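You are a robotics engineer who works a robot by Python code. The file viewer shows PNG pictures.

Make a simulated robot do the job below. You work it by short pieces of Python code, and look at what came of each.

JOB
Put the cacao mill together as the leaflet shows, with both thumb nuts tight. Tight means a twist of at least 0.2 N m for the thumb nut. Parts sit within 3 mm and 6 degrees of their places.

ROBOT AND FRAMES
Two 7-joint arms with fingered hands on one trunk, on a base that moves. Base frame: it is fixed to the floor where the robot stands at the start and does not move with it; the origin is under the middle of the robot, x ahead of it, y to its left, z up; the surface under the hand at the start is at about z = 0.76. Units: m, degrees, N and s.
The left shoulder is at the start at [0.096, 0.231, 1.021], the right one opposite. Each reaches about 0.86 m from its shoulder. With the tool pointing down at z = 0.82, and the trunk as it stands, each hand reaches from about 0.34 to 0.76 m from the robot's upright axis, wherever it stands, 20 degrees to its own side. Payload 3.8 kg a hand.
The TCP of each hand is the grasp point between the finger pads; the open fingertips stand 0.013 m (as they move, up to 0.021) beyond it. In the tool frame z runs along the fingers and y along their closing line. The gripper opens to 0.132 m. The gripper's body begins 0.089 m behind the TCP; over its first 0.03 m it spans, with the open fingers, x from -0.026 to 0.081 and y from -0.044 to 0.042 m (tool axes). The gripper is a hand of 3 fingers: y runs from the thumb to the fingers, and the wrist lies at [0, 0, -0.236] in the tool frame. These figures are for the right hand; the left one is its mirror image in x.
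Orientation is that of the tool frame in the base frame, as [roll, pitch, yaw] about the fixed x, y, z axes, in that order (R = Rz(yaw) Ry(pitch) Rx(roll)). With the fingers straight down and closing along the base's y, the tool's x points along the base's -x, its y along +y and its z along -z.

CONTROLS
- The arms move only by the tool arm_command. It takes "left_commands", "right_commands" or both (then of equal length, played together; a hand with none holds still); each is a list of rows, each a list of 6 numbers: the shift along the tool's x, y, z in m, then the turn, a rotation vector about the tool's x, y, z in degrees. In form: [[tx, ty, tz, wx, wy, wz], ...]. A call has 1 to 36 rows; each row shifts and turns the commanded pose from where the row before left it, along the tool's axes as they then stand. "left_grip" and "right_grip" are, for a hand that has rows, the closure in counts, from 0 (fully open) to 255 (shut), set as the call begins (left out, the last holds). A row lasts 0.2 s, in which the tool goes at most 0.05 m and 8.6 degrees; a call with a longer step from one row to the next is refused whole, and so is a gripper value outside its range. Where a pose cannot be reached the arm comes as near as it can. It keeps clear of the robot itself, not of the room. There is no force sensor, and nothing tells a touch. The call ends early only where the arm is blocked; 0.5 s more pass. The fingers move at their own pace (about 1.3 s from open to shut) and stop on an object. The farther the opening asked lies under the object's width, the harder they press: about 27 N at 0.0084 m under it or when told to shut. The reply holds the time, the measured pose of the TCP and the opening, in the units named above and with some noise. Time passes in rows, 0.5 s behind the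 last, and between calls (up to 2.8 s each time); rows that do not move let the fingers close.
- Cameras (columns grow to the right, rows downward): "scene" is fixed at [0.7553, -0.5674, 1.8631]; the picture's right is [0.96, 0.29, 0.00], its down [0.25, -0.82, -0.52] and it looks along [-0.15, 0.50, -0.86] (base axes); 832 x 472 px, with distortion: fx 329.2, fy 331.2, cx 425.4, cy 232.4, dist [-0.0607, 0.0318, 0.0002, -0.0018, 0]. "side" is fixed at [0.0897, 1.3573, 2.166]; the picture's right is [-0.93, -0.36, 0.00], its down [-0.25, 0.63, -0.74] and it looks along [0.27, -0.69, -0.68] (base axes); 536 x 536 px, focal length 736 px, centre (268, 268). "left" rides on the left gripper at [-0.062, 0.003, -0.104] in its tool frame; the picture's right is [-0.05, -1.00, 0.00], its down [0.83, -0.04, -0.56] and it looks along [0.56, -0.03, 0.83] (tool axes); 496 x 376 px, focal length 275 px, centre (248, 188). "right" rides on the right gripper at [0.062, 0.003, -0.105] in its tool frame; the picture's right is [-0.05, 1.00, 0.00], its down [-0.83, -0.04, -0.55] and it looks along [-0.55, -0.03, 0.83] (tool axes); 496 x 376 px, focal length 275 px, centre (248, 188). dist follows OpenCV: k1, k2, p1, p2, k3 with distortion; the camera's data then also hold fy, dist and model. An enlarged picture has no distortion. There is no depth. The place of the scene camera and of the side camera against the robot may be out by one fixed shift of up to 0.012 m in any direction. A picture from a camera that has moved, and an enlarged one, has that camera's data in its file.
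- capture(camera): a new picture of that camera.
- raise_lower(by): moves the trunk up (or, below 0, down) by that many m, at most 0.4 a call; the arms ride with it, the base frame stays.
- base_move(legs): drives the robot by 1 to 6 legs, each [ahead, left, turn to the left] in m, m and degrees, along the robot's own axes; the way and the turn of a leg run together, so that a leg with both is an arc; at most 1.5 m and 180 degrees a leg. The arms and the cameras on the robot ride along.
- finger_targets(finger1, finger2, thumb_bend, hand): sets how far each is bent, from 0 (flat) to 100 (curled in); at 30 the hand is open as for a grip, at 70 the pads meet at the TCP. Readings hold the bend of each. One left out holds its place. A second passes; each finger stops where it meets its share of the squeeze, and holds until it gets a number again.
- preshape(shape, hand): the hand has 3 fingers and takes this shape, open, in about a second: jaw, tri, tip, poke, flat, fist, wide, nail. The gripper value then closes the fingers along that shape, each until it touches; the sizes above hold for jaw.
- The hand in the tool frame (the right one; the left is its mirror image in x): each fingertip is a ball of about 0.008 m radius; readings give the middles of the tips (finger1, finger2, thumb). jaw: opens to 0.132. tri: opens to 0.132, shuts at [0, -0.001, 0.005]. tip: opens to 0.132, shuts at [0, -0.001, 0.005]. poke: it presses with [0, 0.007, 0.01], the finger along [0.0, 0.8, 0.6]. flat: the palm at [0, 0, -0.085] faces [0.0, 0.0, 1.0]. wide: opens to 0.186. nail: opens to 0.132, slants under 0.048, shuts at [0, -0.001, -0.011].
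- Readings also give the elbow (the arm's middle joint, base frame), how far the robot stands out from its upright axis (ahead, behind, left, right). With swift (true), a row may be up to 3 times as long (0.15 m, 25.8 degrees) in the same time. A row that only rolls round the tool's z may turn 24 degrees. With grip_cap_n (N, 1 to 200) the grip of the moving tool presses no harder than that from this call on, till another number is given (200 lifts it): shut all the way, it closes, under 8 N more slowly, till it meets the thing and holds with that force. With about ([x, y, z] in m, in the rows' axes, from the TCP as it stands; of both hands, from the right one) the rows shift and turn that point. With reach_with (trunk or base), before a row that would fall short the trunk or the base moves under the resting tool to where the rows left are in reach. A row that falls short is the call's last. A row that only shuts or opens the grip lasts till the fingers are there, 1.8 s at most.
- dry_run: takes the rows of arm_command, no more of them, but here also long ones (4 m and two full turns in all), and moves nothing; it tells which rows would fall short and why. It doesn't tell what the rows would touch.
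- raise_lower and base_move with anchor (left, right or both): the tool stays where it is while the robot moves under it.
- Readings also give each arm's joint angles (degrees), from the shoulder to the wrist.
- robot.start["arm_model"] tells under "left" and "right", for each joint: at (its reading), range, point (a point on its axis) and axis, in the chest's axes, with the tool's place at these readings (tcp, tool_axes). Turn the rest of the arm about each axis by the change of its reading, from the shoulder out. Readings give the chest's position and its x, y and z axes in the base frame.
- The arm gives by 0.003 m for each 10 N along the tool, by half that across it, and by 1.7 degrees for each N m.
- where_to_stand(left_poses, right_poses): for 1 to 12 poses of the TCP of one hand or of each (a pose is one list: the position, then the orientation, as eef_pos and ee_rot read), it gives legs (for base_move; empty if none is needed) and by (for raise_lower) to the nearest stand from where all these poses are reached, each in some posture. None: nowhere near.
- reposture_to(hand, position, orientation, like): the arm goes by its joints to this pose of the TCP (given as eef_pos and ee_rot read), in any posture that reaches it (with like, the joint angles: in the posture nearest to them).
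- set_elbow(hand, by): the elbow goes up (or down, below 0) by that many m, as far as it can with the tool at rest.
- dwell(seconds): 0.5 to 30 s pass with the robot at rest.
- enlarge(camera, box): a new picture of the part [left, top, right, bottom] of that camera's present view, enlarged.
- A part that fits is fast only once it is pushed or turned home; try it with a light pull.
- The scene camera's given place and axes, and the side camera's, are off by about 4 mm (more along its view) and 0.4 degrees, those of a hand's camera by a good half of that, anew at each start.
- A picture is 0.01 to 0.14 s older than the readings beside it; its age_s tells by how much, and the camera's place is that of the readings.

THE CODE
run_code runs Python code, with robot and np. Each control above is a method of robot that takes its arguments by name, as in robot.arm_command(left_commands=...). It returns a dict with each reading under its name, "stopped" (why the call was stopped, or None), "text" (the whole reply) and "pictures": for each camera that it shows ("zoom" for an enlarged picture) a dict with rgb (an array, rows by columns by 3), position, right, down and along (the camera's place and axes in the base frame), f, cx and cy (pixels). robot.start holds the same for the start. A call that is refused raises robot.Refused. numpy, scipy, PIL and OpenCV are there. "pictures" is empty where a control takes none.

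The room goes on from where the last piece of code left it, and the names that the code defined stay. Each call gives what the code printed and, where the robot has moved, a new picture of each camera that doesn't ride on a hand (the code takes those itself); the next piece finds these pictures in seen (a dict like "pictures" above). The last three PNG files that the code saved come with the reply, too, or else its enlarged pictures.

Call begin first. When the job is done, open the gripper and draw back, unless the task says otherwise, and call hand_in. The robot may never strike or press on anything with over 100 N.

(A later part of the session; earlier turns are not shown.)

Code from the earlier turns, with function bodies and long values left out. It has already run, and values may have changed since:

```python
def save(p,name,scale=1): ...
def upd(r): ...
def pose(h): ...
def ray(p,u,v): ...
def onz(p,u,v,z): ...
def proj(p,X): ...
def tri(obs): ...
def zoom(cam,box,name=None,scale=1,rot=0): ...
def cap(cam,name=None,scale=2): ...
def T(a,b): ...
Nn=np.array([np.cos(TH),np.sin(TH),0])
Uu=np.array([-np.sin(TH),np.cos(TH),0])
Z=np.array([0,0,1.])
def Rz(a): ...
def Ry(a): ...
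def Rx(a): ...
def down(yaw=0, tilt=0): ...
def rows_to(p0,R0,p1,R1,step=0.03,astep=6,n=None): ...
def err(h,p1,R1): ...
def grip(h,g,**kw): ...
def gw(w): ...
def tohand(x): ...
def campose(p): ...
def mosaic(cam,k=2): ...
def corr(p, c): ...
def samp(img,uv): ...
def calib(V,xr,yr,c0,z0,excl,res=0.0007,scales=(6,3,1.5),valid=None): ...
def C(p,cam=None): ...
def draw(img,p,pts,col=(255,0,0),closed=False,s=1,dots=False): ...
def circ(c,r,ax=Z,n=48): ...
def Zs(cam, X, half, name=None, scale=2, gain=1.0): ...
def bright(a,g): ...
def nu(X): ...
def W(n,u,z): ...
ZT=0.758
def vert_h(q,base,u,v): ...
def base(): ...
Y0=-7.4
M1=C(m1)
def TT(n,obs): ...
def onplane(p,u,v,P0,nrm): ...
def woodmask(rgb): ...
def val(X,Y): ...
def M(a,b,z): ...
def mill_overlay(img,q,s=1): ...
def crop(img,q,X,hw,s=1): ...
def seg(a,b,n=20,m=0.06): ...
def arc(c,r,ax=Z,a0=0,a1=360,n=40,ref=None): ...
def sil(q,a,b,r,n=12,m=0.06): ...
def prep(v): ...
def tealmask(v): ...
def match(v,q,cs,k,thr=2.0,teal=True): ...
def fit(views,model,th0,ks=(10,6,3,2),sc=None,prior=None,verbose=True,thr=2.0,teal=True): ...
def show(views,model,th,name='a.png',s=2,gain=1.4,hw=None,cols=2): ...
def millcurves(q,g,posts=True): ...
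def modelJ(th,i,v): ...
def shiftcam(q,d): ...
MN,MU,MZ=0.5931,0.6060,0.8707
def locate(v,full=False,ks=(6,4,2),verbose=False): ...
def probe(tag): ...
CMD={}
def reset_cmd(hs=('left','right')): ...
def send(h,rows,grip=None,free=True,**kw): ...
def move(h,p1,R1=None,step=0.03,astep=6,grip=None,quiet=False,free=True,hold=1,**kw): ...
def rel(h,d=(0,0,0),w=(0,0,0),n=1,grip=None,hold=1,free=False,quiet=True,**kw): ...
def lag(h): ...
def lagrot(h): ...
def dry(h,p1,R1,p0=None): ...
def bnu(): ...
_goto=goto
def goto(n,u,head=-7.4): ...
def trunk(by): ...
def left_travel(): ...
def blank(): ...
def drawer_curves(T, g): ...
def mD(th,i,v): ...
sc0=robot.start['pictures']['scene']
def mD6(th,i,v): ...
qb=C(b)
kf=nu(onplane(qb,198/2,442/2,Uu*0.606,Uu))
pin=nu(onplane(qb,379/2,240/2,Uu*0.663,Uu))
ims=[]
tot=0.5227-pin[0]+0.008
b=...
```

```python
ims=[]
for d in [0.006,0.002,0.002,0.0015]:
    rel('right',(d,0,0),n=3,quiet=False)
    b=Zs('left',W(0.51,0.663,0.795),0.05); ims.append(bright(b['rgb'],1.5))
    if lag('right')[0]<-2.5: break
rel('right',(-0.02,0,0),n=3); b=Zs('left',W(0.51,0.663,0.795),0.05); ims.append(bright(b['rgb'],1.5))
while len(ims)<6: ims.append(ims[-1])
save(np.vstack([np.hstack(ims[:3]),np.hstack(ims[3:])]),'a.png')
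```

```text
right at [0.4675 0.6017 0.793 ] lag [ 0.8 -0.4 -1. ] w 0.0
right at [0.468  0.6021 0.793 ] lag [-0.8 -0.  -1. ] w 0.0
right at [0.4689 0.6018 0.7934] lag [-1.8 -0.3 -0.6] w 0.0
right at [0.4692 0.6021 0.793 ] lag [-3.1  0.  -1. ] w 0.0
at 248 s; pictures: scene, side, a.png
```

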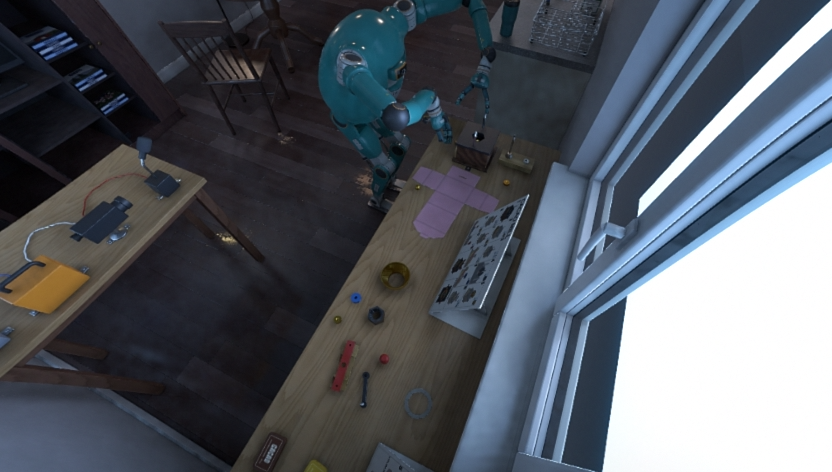

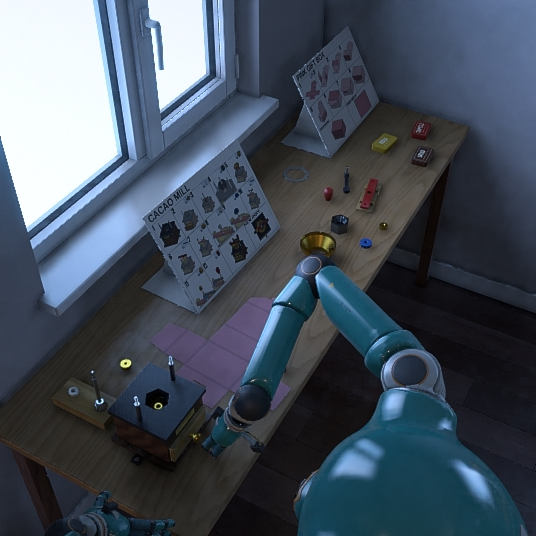

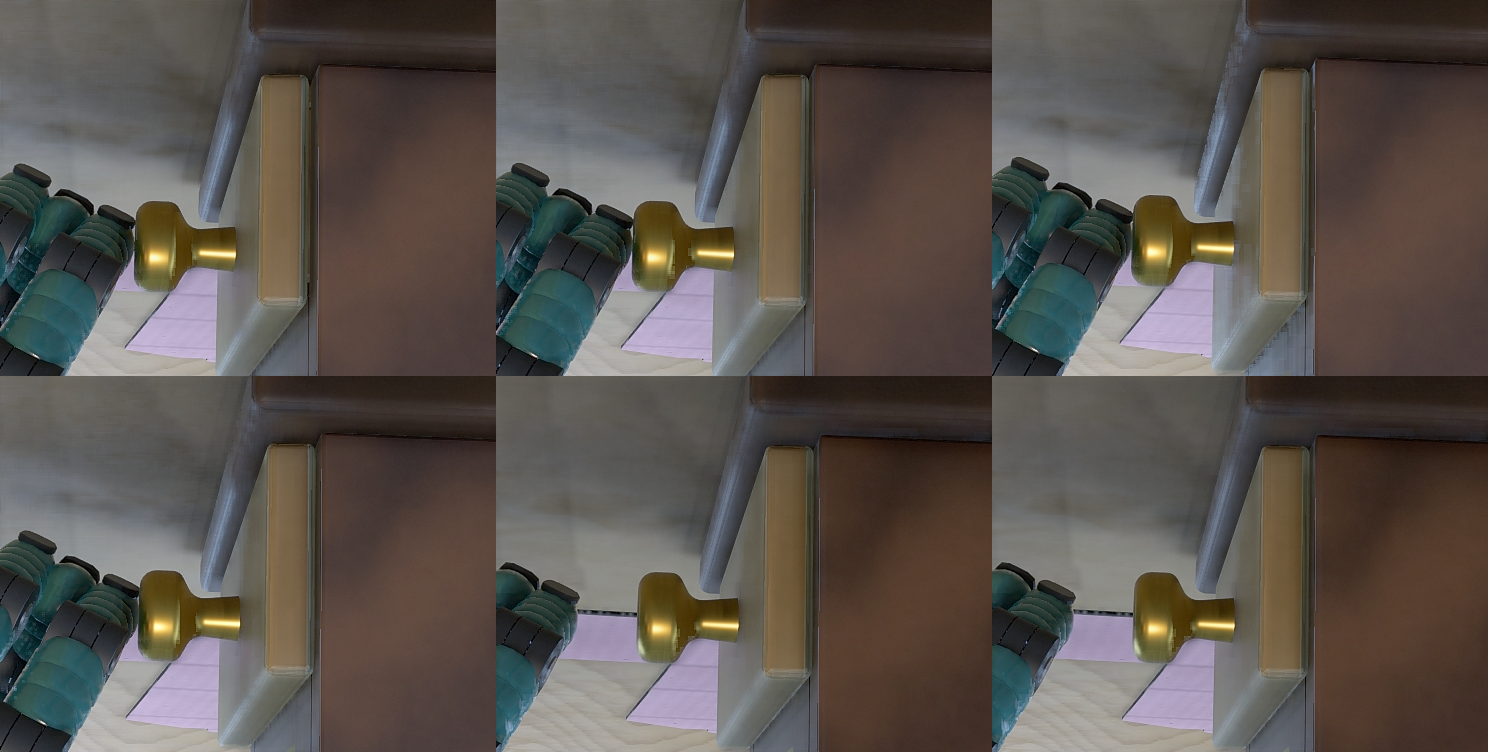

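```python
move('right',W(0.40,0.58,0.90),down(Y0,20),grip=0)
move('right',W(0.40,0.45,1.08),down(Y0,5))
move('left',W(0.48,0.88,1.0),down(Y0+90,-40))
move('left',W(0.48,0.95,1.06),down(Y0+90,-40))
goto(0.17,0.62)
move('left',W(0.745,0.77,0.90),down(Y0+90,-40),hold=3)
move('right',W(0.72,0.56,1.0),down(Y0+60,5),hold=3)
sl=Zs('left',W(0.74,0.638,0.85),0.095,'a.png',2,1.5)
sr=Zs('right',W(0.76,0.638,0.84),0.09,'b.png',2,1.5)
st=Zs('left',W(0.74,0.638,0.895),0.02,'c.png',1.5,1.5)
```

```text
right at [0.4    0.5781 0.9011] err [-0.  -1.9  1.1] [-0.3 -0.3 -0.1] J [113, 70, -84, 142, 74, -80, 10] w 0.1308
right at [0.4023 0.4525 1.0789] err [ 2.3  2.5 -1.1] [-0.1 -0.1 -0. ] J [129, 93, -73, 120, 116, -99, -32] w 0.1308
left at [0.4794 0.8821 1.0003] err [-0.6  2.1  0.3] [0.1 0.  0.1] J [123, 87, -97, 108, -39, 56, 30] w 0.1314
left at [0.4819 0.9512 1.0607] err [1.9 1.2 0.7] [0.1 0.  0.1] J [126, 94, -92, 100, -36, 72, 26] w 0.1314
base [0.1309 0.6474] -7.3 stopped stopped in leg 1: the robot was blocked (the scanner: something stands in the base's way); the commanded pose is now the measured one t 261.0
left at [0.7425 0.7709 0.8989] err [-2.5  0.9 -1.1] [-0.1  0.2 -0. ] J [109, 60, -93, 70, -36, 59, 15] w 0.1314
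right at [0.7206 0.5588 0.9974] err [ 0.6 -1.2 -2.6] [-0.1  0.4 -0.1] J [120, 47, -74, 73, 101, -92, -96] w 0.1308
at 266 s; pictures: scene, side, a.png, b.png, c.png
```

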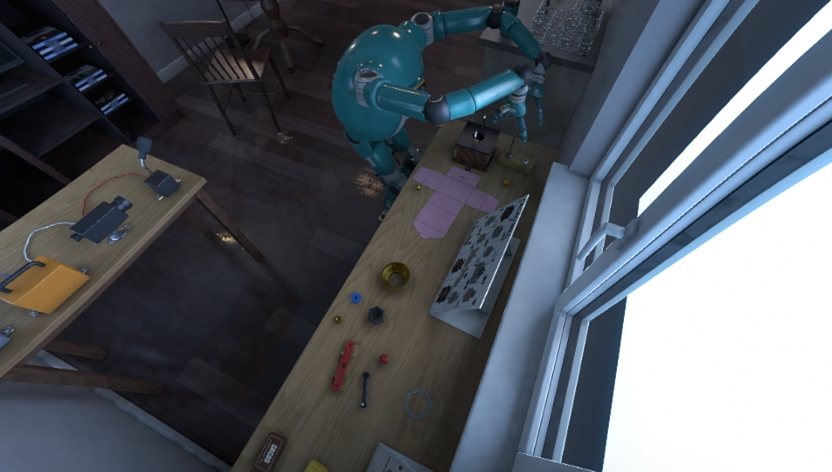

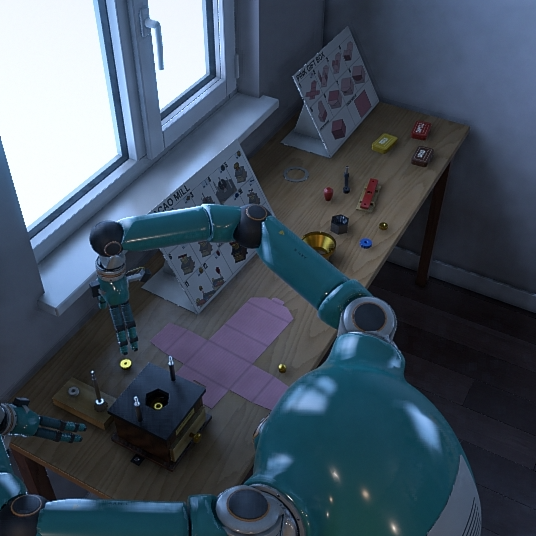

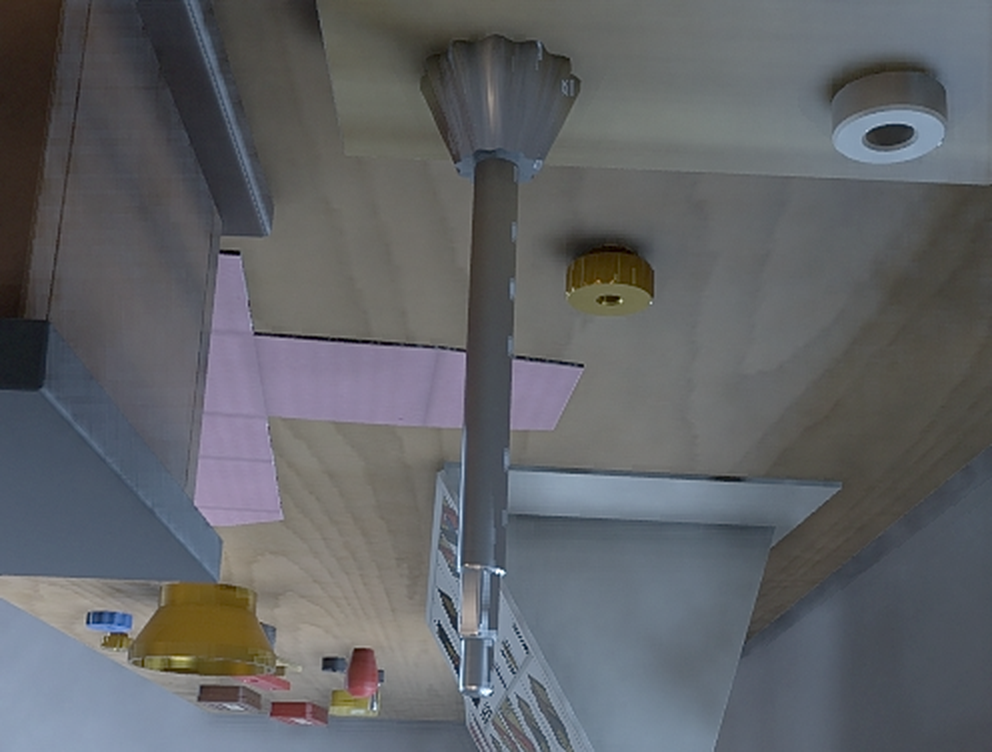

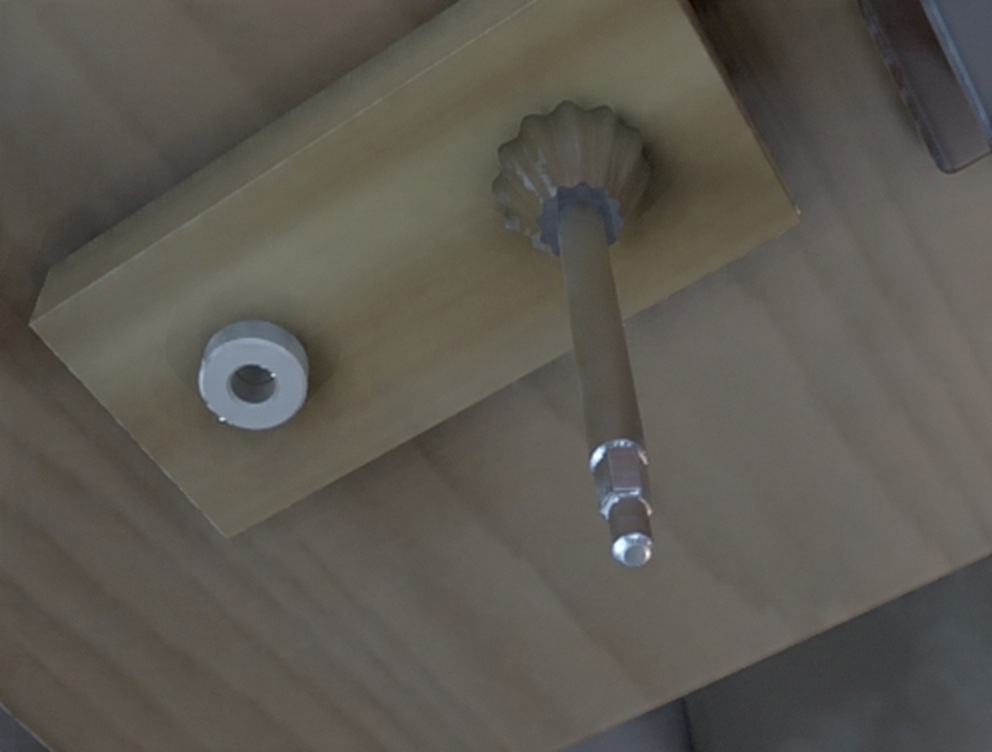

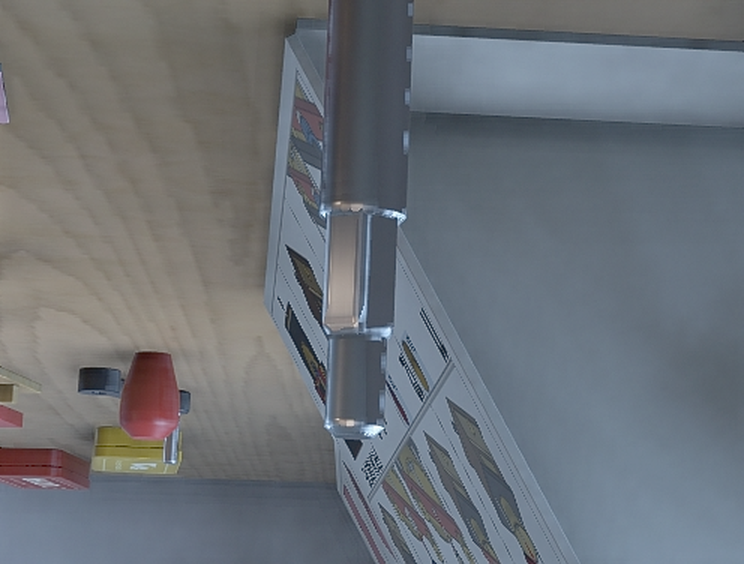

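```python
ql,qr,qt=C(sl),C(sr),C(st)
top=TT('shaft top',[(ql,476,694,2),(qr,634,552,2)])
TT('cone top',[(ql,499,166,2),(qr,580,220,2)])
TT('cone bottom',[(ql,500,80,2),(qr,571,178,2)])
TT('bush top',[(ql,889,136,2),(qr,253,384,2)])
TT('block corner',[(ql,345,153,2),(M1,0,0,1)]) if False else None
sn,su=nu(top)[:2]
for n,u,v in [('tip',355,435),('hex top',360,335),('shoulder',363,215),('L',322,200),('R',407,200),('tipL',327,400),('tipR',385,400),('hexL',326,280),('hexR',396,280),('edge',365,280)]: print(n,nu(onplane(qt,u/1.5,v/1.5,Uu*su,Uu)))
for n,u,v in [('coneL',420,82),('coneR',580,86),('topL',454,166),('topR',544,168),('bushL',832,133),('bushR',946,128)]: print(n,nu(onplane(ql,u/2,v/2,Uu*su,Uu)))
X,e=tri([(ql,610/2,299/2),(M1,317,294)]); print('nut1',nu(X),e)
X,e=tri([(ql,444/2,470/2),(M1,40,66)]); print('leaflet corner',nu(X),e)
sd=robot.start['pictures']['side']
print('leaflet bl',nu(onz(sd,198,312,ZT)),'tl',nu(tri([(sd,143,218),(sc0,527,195)])[0]))
RS=down(Y0-90,-75)
print(RS[:,2],RS[:,0])
dry('right',W(0.74,0.55,1.0),RS)
```

```text
shaft top [0.7381 0.6362 0.9099] [0.61 0.61]
cone top [0.7384 0.6363 0.8044] [0.45 0.45]
cone bottom [0.7384 0.6363 0.785 ] [0.08 0.08]
bush top [0.8185 0.636  0.7934] [0.01 0.01]
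tip [0.7388 0.6362 0.9102]
hex top [0.7389 0.6362 0.9   ]
shoulder [0.7387 0.6362 0.8876]
L [0.7343 0.6362 0.8862]
R [0.7431 0.6362 0.8858]
tipL [0.7358 0.6362 0.9068]
tipR [0.7417 0.6362 0.9066]
hexL [0.7351 0.6362 0.8945]
hexR [0.7423 0.6362 0.8942]
edge [0.7391 0.6362 0.8943]
coneL [0.722  0.6362 0.7862]
coneR [0.7548 0.6362 0.7854]
topL [0.7298 0.6362 0.8049]
topR [0.7479 0.6362 0.8044]
bushL [0.8067 0.6362 0.7935]
bushR [0.8303 0.6362 0.7911]
nut1 [0.7729 0.4996 0.7743] [0.0002831885584183439, 0.0002831885584182965]
leaflet corner [0.716  0.2674 0.7653] [0.0006828984453469921, 0.0006828984453470753]
leaflet bl [0.7311 0.2554 0.758 ] tl [0.8615 0.2602 1.0275]
[ 0.1244  0.9579 -0.2588] [0.0333 0.2567 0.9659]
right hand would fall short: row 9, 10, 11 (row 9: joint 6 at its end (1 is at the shoulder); short by 0.002 m and 8.0 degrees; another posture of the arm reaches the last pose; with reach_with the robot looks for a place from which the rows are in reach)
at 266 s; pictures: scene, side
```

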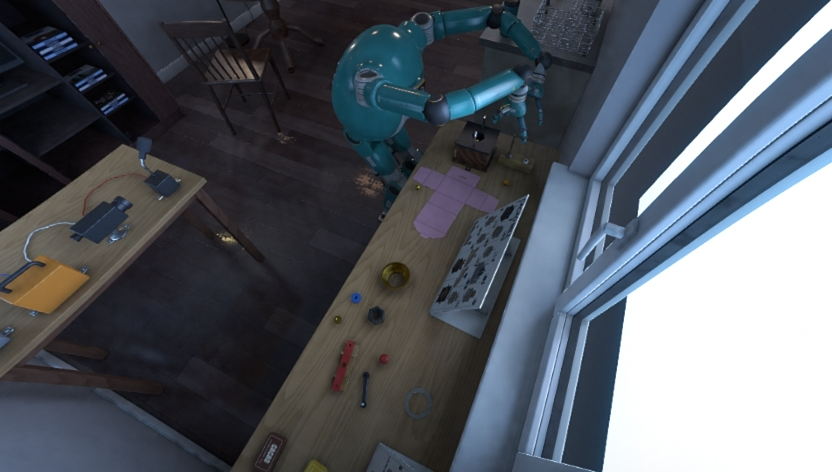

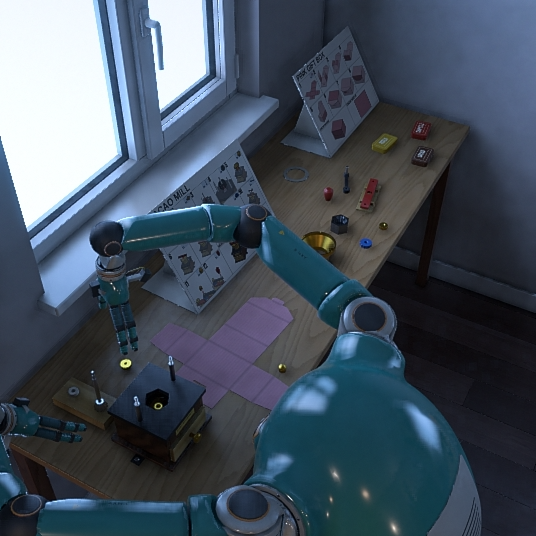

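```python
def dryp(h,wps):
    p0,R0,_=CMD[h]; rows=[]
    for p1,R1 in wps:
        rows+=rows_to(p0,R0,np.array(p1,float),R1,0.2,45); p0,R0=np.array(p1,float),R1
    print(len(rows),robot.dry_run(**{h+'_commands':rows})['text'].split('\n'+h+' fingertips')[0])
wps=[(W(0.66,0.50,1.05),down(Y0,0)),(W(0.66,0.50,1.05),down(Y0-90,0)),(W(0.70,0.56,1.03),RS),(W(0.738,0.58,0.90),RS),(W(0.738,0.636,0.87),RS),(W(0.738,0.636,1.02),RS),(W(0.593,0.606,1.02),RS),(W(0.593,0.606,0.93),RS)]
dryp('right',wps)
move('left',W(0.72,0.80,0.93),down(Y0+90,-40))
for p,R in wps[:3]: move('right',p,R)
```

```text
11 every row is in reach
left at [0.7166 0.7999 0.9301] err [-3.4 -0.1  0.1] [-0.1  0.1 -0.1] J [112, 69, -93, 79, -37, 60, 17] w 0.1314
right at [0.6596 0.4997 1.0492] err [-0.4 -0.3 -0.8] [ 0.2 -0.1  0.3] J [130, 60, -80, 87, 111, -98, -33] w 0.1308
right at [0.6602 0.4995 1.049 ] err [ 0.2 -0.5 -1. ] [-0.2  0.  -0.1] J [137, 60, -90, 87, 115, -93, 54] w 0.1308
right at [0.6991 0.5589 1.0287] err [-0.9 -1.1 -1.3] [ 0.2 -0.   0.1] J [83, 67, -50, 84, 151, -58, 15] w 0.1308
at 277 s; pictures: scene, side
```

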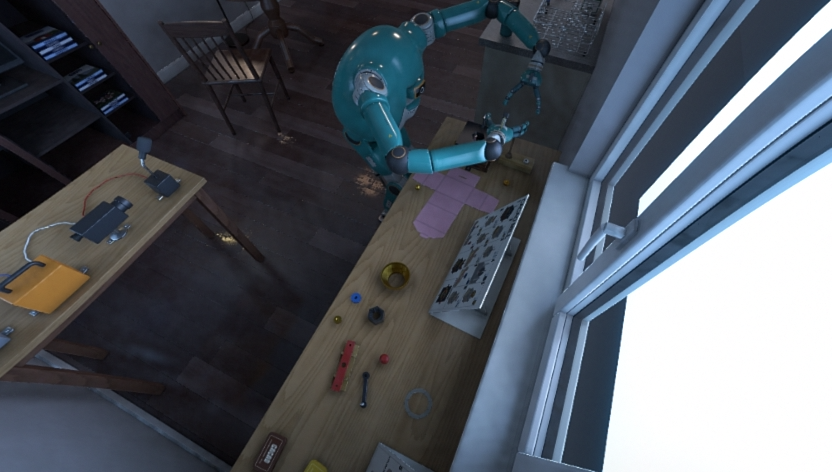

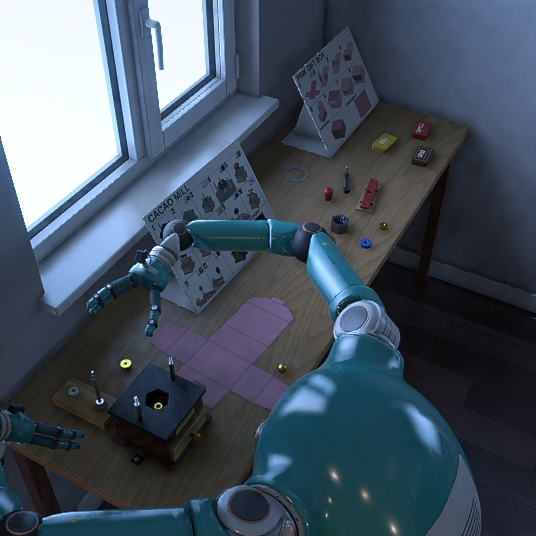

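```python
RS=down(Y0-90,-83)
SH=np.array([0.7383,0.6362])
grip('right',gw(0.036))
move('right',W(SH[0],0.60,0.96),RS,step=0.02)
r=move('right',W(SH[0],0.60,0.905),RS,step=0.01)
print(r['right_elbow'],r['right_fingertips'])
a=cap('right'); save(bright(a['rgb'],1.4),'a.png',1.5)
b=Zs('left',W(0.73,0.62,0.88),0.10,'b.png',1.5,1.5)
```

```text
right at [0.7377 0.6028 0.9595] err [-0.6  2.8 -0.5] [ 0.3 -0.2  0. ] J [74, 47, -38, 68, 142, -63, 8] w 0.0373
right at [0.7387 0.5985 0.9064] err [ 0.4 -1.5  1.4] [ 0.2 -0.2 -0.1] J [71, 43, -37, 62, 141, -65, 2] w 0.0373
[0.4867, 0.2062, 0.9519] [[0.0118, 0.026, 0.0052], [-0.0116, 0.0262, 0.005], [0.0001, -0.0267, 0.0045]]
at 282 s; pictures: scene, side, a.png, b.png
```

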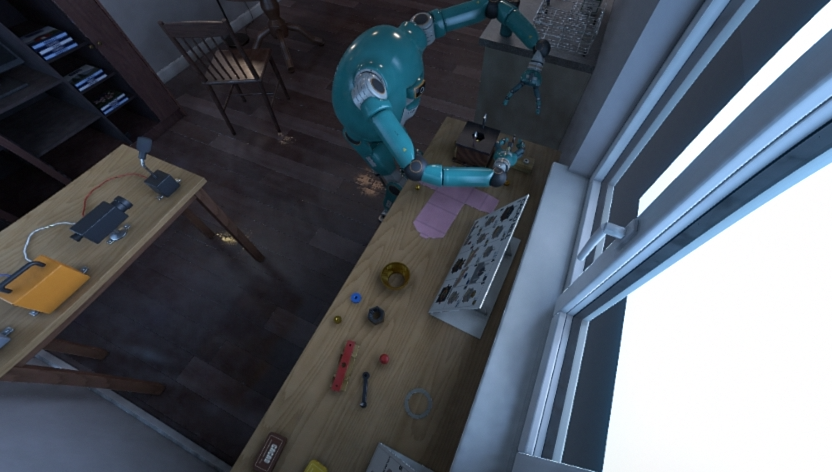

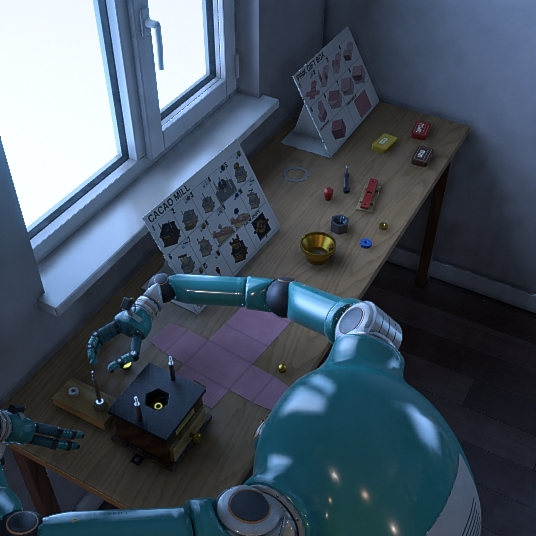

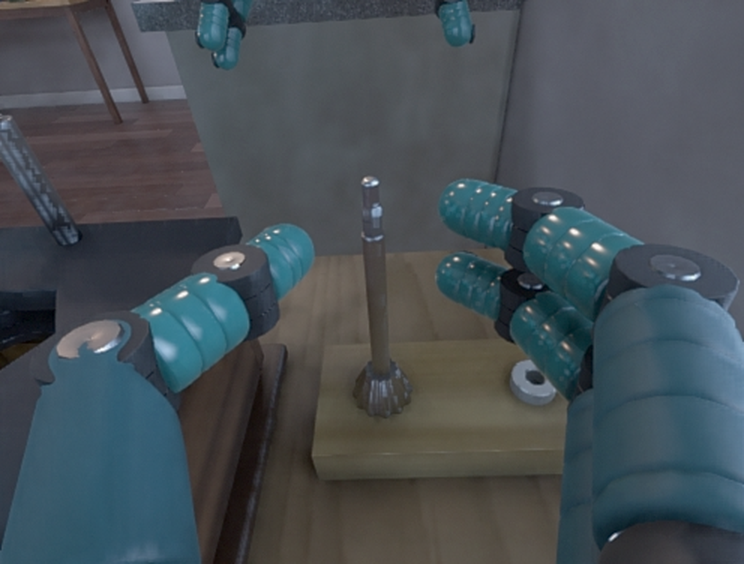

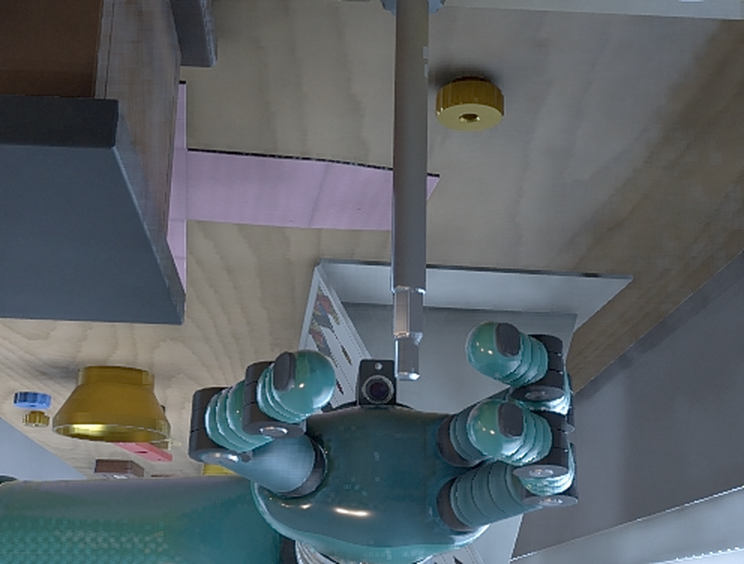

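```python
q=C(b)
print('thumb knuckle',nu(onplane(q,190/1.5,420/1.5,Uu*0.555,Uu)),'thing',nu(onplane(q,378/1.5,360/1.5,Uu*0.48,Uu)),'plate',nu(onplane(q,185/1.5,322/1.5,Uu*0.529,Uu)))
grip('right',gw(0.028))
move('right',W(SH[0]+0.001,0.61,0.872),RS,step=0.008)
tz=RS[:,2]
P=W(SH[0],SH[1],0.868)-0.0045*tz
r=move('right',P,RS,step=0.006)
a=Zs('right',W(SH[0],SH[1],0.868),0.035,'a.png',1.5,1.4)
b=Zs('left',W(SH[0],SH[1],0.868),0.075,'b.png',1.5,1.5)
c=Zs('side',W(SH[0],SH[1],0.868),0.06,'c.png',1.2,1.5)
```

```text
thumb knuckle [0.6773 0.555  0.908 ] thing [0.7403 0.48   0.8693] plate [0.6705 0.529  0.8697]
right at [0.7391 0.6092 0.8719] err [-0.2 -0.8 -0.1] [ 0.   0.3 -0. ] J [71, 39, -37, 57, 139, -66, -1] w 0.0285
right at [0.739  0.6307 0.869 ] err [ 0.7 -1.   0.5] [ 0.   0.2 -0. ] J [71, 37, -38, 57, 138, -64, 0] w 0.0285
at 286 s; pictures: scene, side, a.png, b.png, c.png
```

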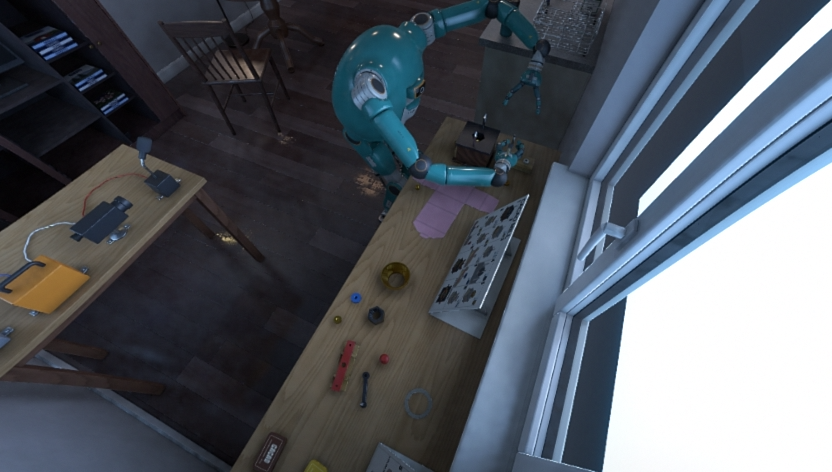

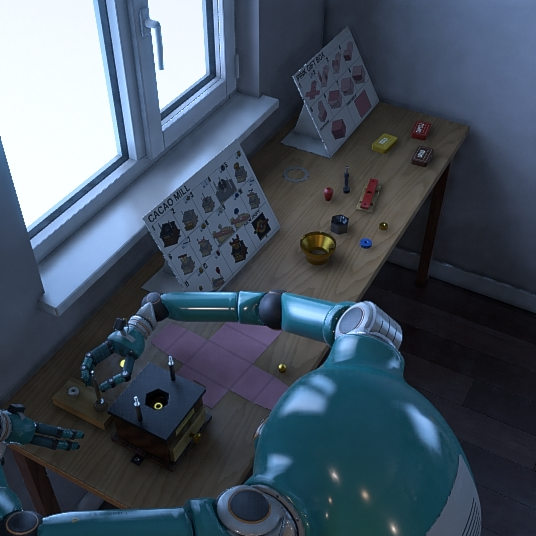

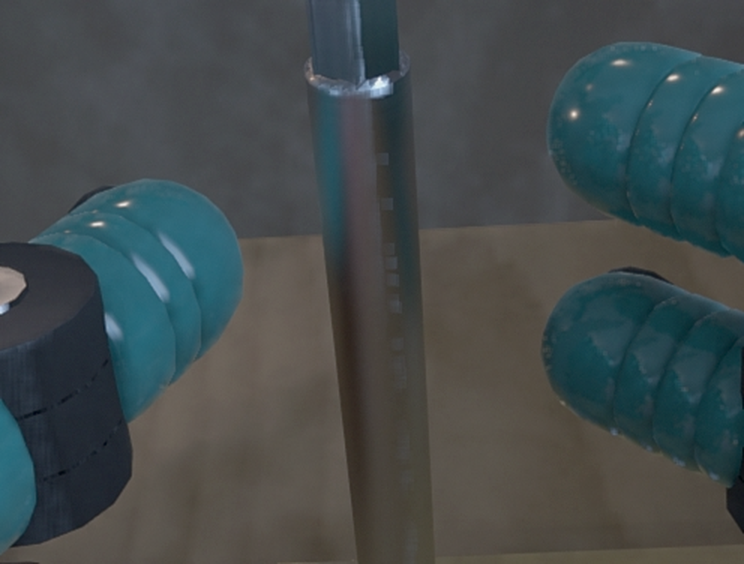

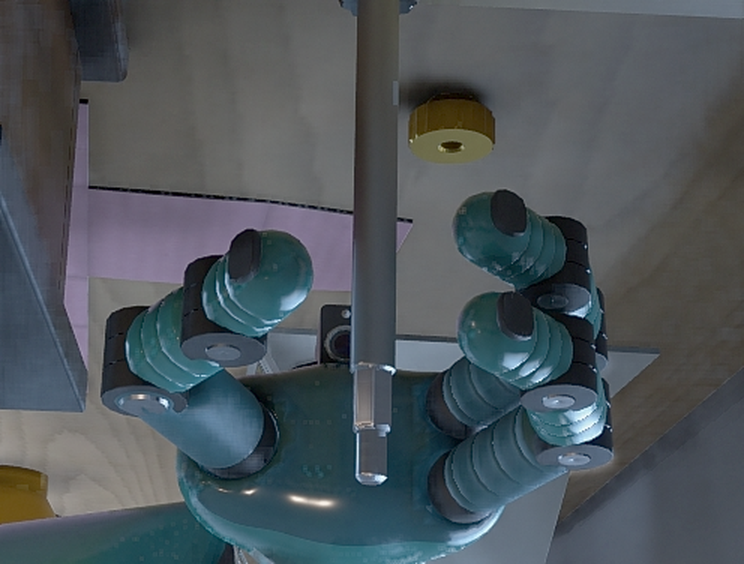

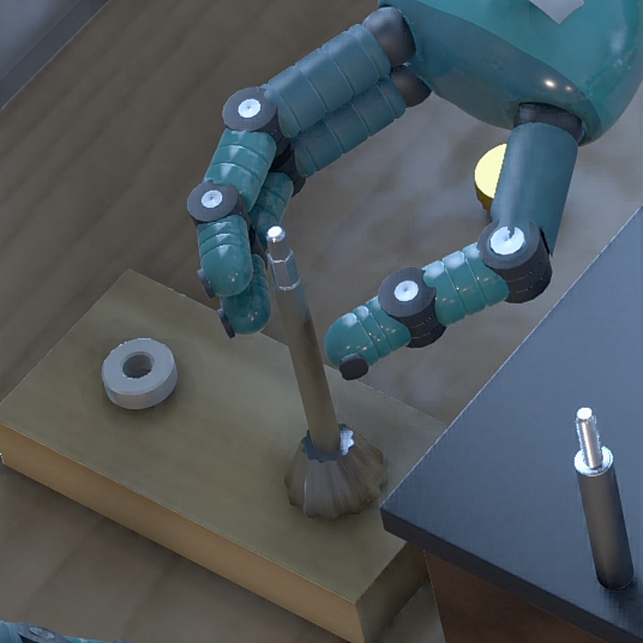

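```python
qa,qb=C(a),C(b)
def intool(h,X,v=None):
    p,R=pose(h) if v is None else v['tcp']; return R.T@(np.array(X)-p)*1000
sh=TT('shoulder',[(qa,357,72,1.5),(qb,373,365,1.5)]); print(intool('right',sh))
for n,x,y in [('thumb',(152,268),(271,273)),('f1',(630,126),(496,333)),('f2',(617,345),(492,229))]:
    X=TT(n,[(qa,*x,1.5),(qb,*y,1.5)]); print(intool('right',X))
rel('right',(-0.001,0.0,0),quiet=False)
r=grip('right',255,grip_cap_n=15); r=rel('right',hold=4,quiet=False); print(r['right_fingertips'])
a=Zs('right',W(SH[0],SH[1],0.868),0.035,'a.png',1.5,1.4)
b=Zs('left',W(SH[0],SH[1],0.85),0.10,'b.png',1.5,1.5)
```

```text
shoulder [0.7383 0.6415 0.8872] [0.01 0.01]
[19.4128 -0.8139  8.4575]
thumb [0.7174 0.6395 0.8686] [0.39 0.39]
[  0.5519 -21.586    8.7356]
f1 [0.7625 0.642  0.8799] [0.23 0.23]
[12.3218 23.4047  9.8842]
f2 [0.7622 0.6387 0.8568] [0.12 0.12]
[-11.0614  23.2725   9.3896]
right at [0.7369 0.6314 0.8684] lag [-0.5 -0.2 -0.2] w 0.0285
right at [0.7368 0.6315 0.8684] lag [-0.6 -0.1 -0.2] w 0.004
[[0.0125, 0.0091, 0.0053], [-0.0115, 0.0104, 0.0052], [0.0001, -0.0115, 0.004]]
at 289 s; pictures: scene, side, a.png, b.png
```

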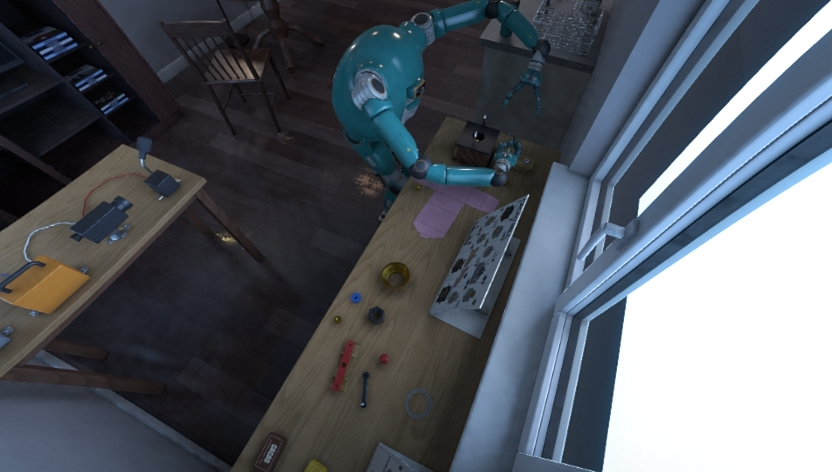

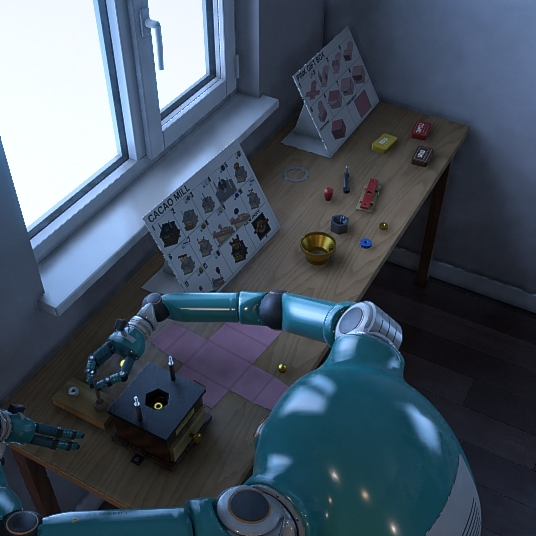

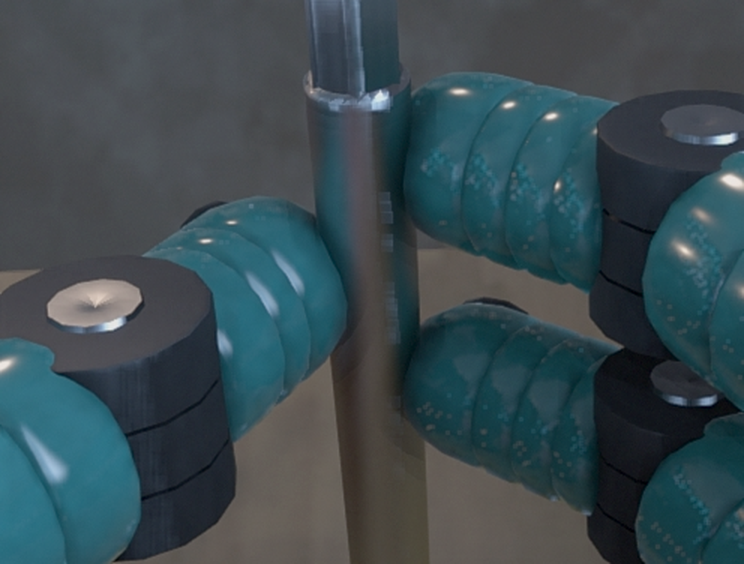

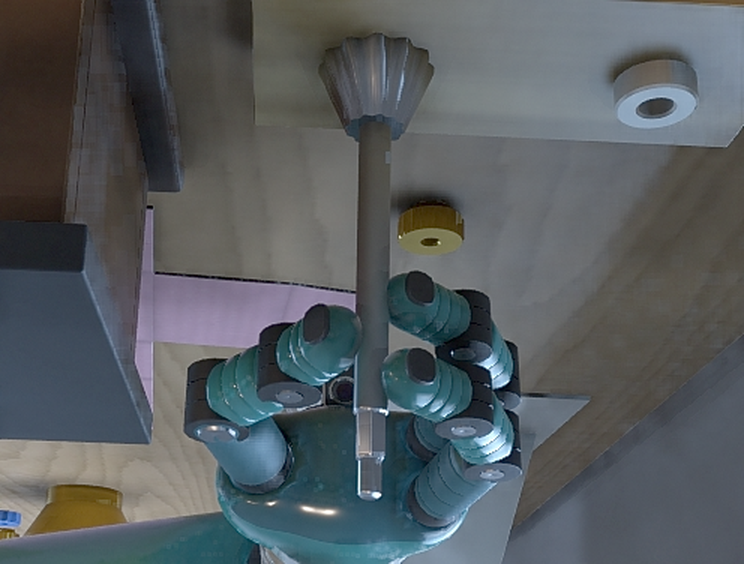

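```python
rel('right',(0,0,0.012),n=6,quiet=False)
b=Zs('left',W(SH[0],SH[1],0.86),0.11,'a.png',1.5,1.5)
rel('right',(0,0,0.033),n=8,quiet=False)
b=Zs('left',W(SH[0],SH[1],0.885),0.11,'b.png',2,1.5)
a=cap('right'); save(bright(a['rgb'],1.4),'c.png',1.5)
```

```text
right at [0.738  0.6314 0.8783] lag [ 0.6 -0.1 -2.3] w 0.0037
right at [0.7371 0.6306 0.9134] lag [-0.3 -0.9 -0.2] w 0.0038
at 293 s; pictures: scene, side, a.png, b.png, c.png
```

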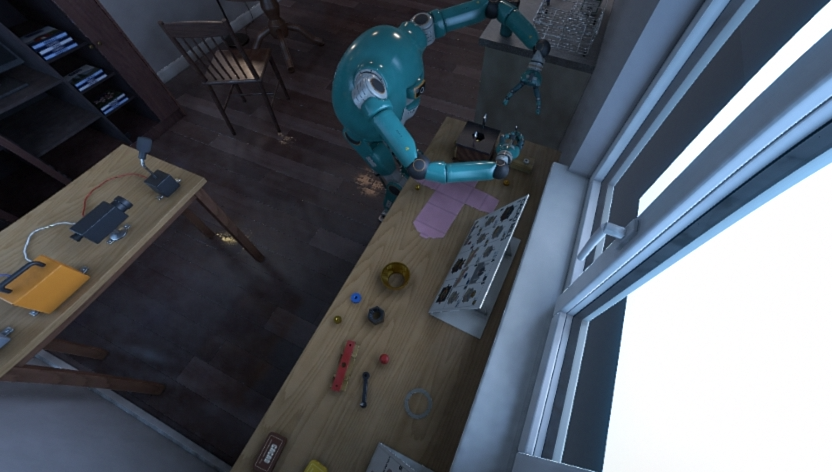

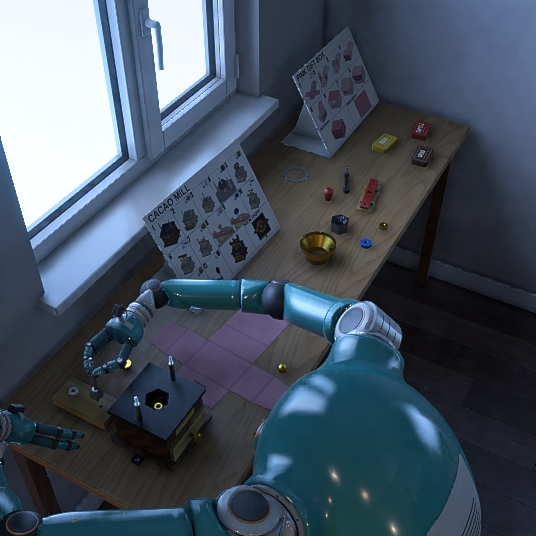

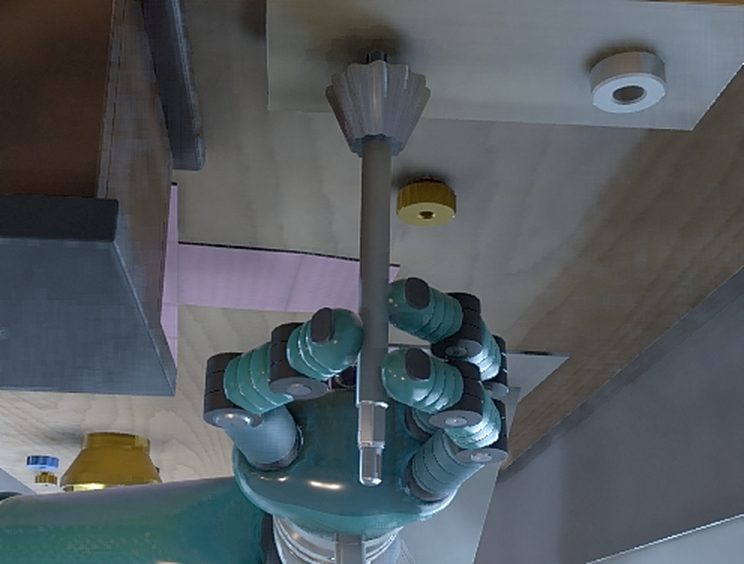

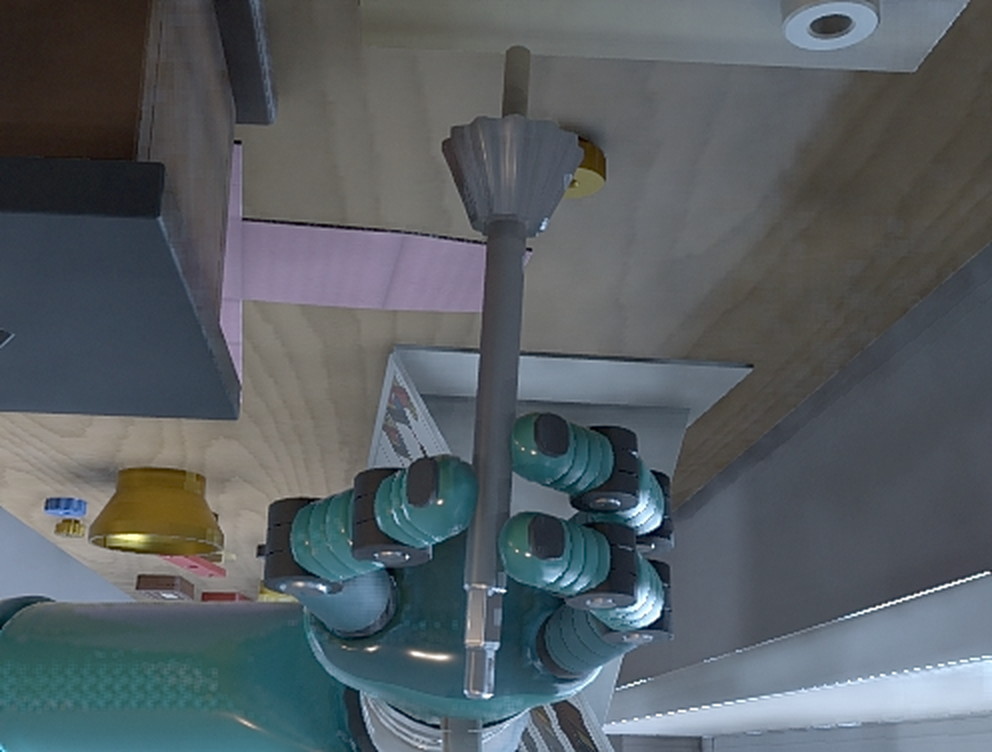

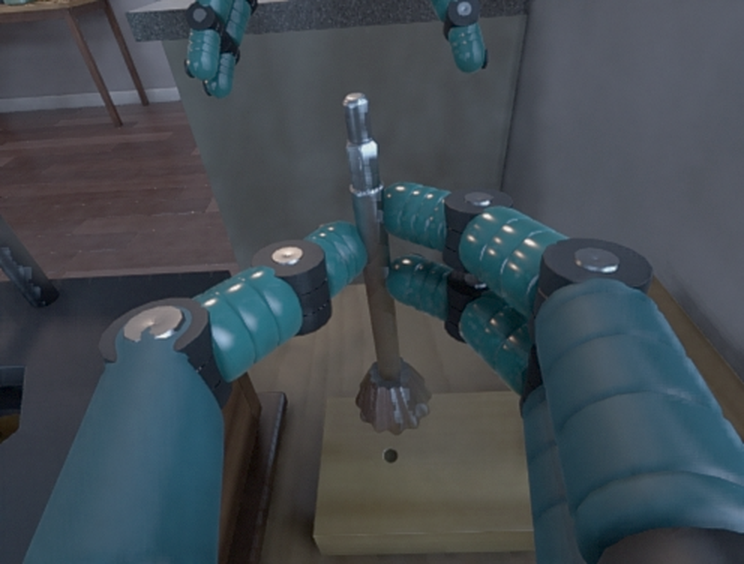

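```python
def obs_pose(target,phi,elev,dist):
    R=down(Y0+90+phi,-(56.4-elev)); a=np.radians(phi);e=np.radians(elev)
    cam=np.array(target)+dist*(np.cos(e)*(np.cos(a)*Uu-np.sin(a)*Nn)+np.sin(e)*Z)
    return cam-R@np.array([-0.062,0.003,-0.104]),R
def goto(n,u,head=-7.4):
    r=_goto(n,u,head); reset_cmd()
    if r['stopped']: raise RuntimeError('base stopped')
    return r
rel('right',(0,0,0.11),n=10,free=True,quiet=False)
move('left',W(0.62,0.85,1.03),down(Y0+90,-35))
goto(0.04,0.63)
move('right',W(MN,MU-0.0045,1.02),RS,step=0.01)
move('right',W(MN,MU-0.0045,0.99),RS,step=0.01)
p,R=obs_pose(M(0,0,0.925),55,20,0.29); print(nu(p)); dry('left',p,R)
move('left',p,R,hold=3)
b=Zs('left',M(0,0,0.925),0.135,'a.png',2,1.5)
a=mosaic('right'); save(bright(a['rgb'],1.4),'b.png')
```

```text
right at [0.7374 0.6326 1.0231] lag [-0.1  0.9 -0.4] w 0.0038
left at [0.6206 0.8491 1.0298] err [ 0.6 -0.9 -0.2] [-0.1 -0.2  0.2] J [127, 89, -94, 101, -41, 68, 31] w 0.1314
base [0.0362 0.6257] -7.2 stopped None t 298.6
right at [0.5934 0.6011 1.02  ] err [ 0.3 -0.4  0. ] [ 0.   0.3 -0.3] J [72, 54, -35, 89, 139, -53, 22] w 0.0038
right at [0.5928 0.6004 0.9897] err [-0.3 -1.1 -0.3] [-0.3 -0.4 -0.3] J [70, 53, -36, 88, 139, -53, 18] w 0.0048
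[0.463  0.7007 0.9773]
every row is in reach
left at [0.4628 0.6992 0.9769] err [-0.2 -1.5 -0.4] [-0.3 -0.2  0.2] J [139, 75, -100, 143, -110, 53, 164] w 0.1314
at 304 s; pictures: scene, side, a.png, b.png
```

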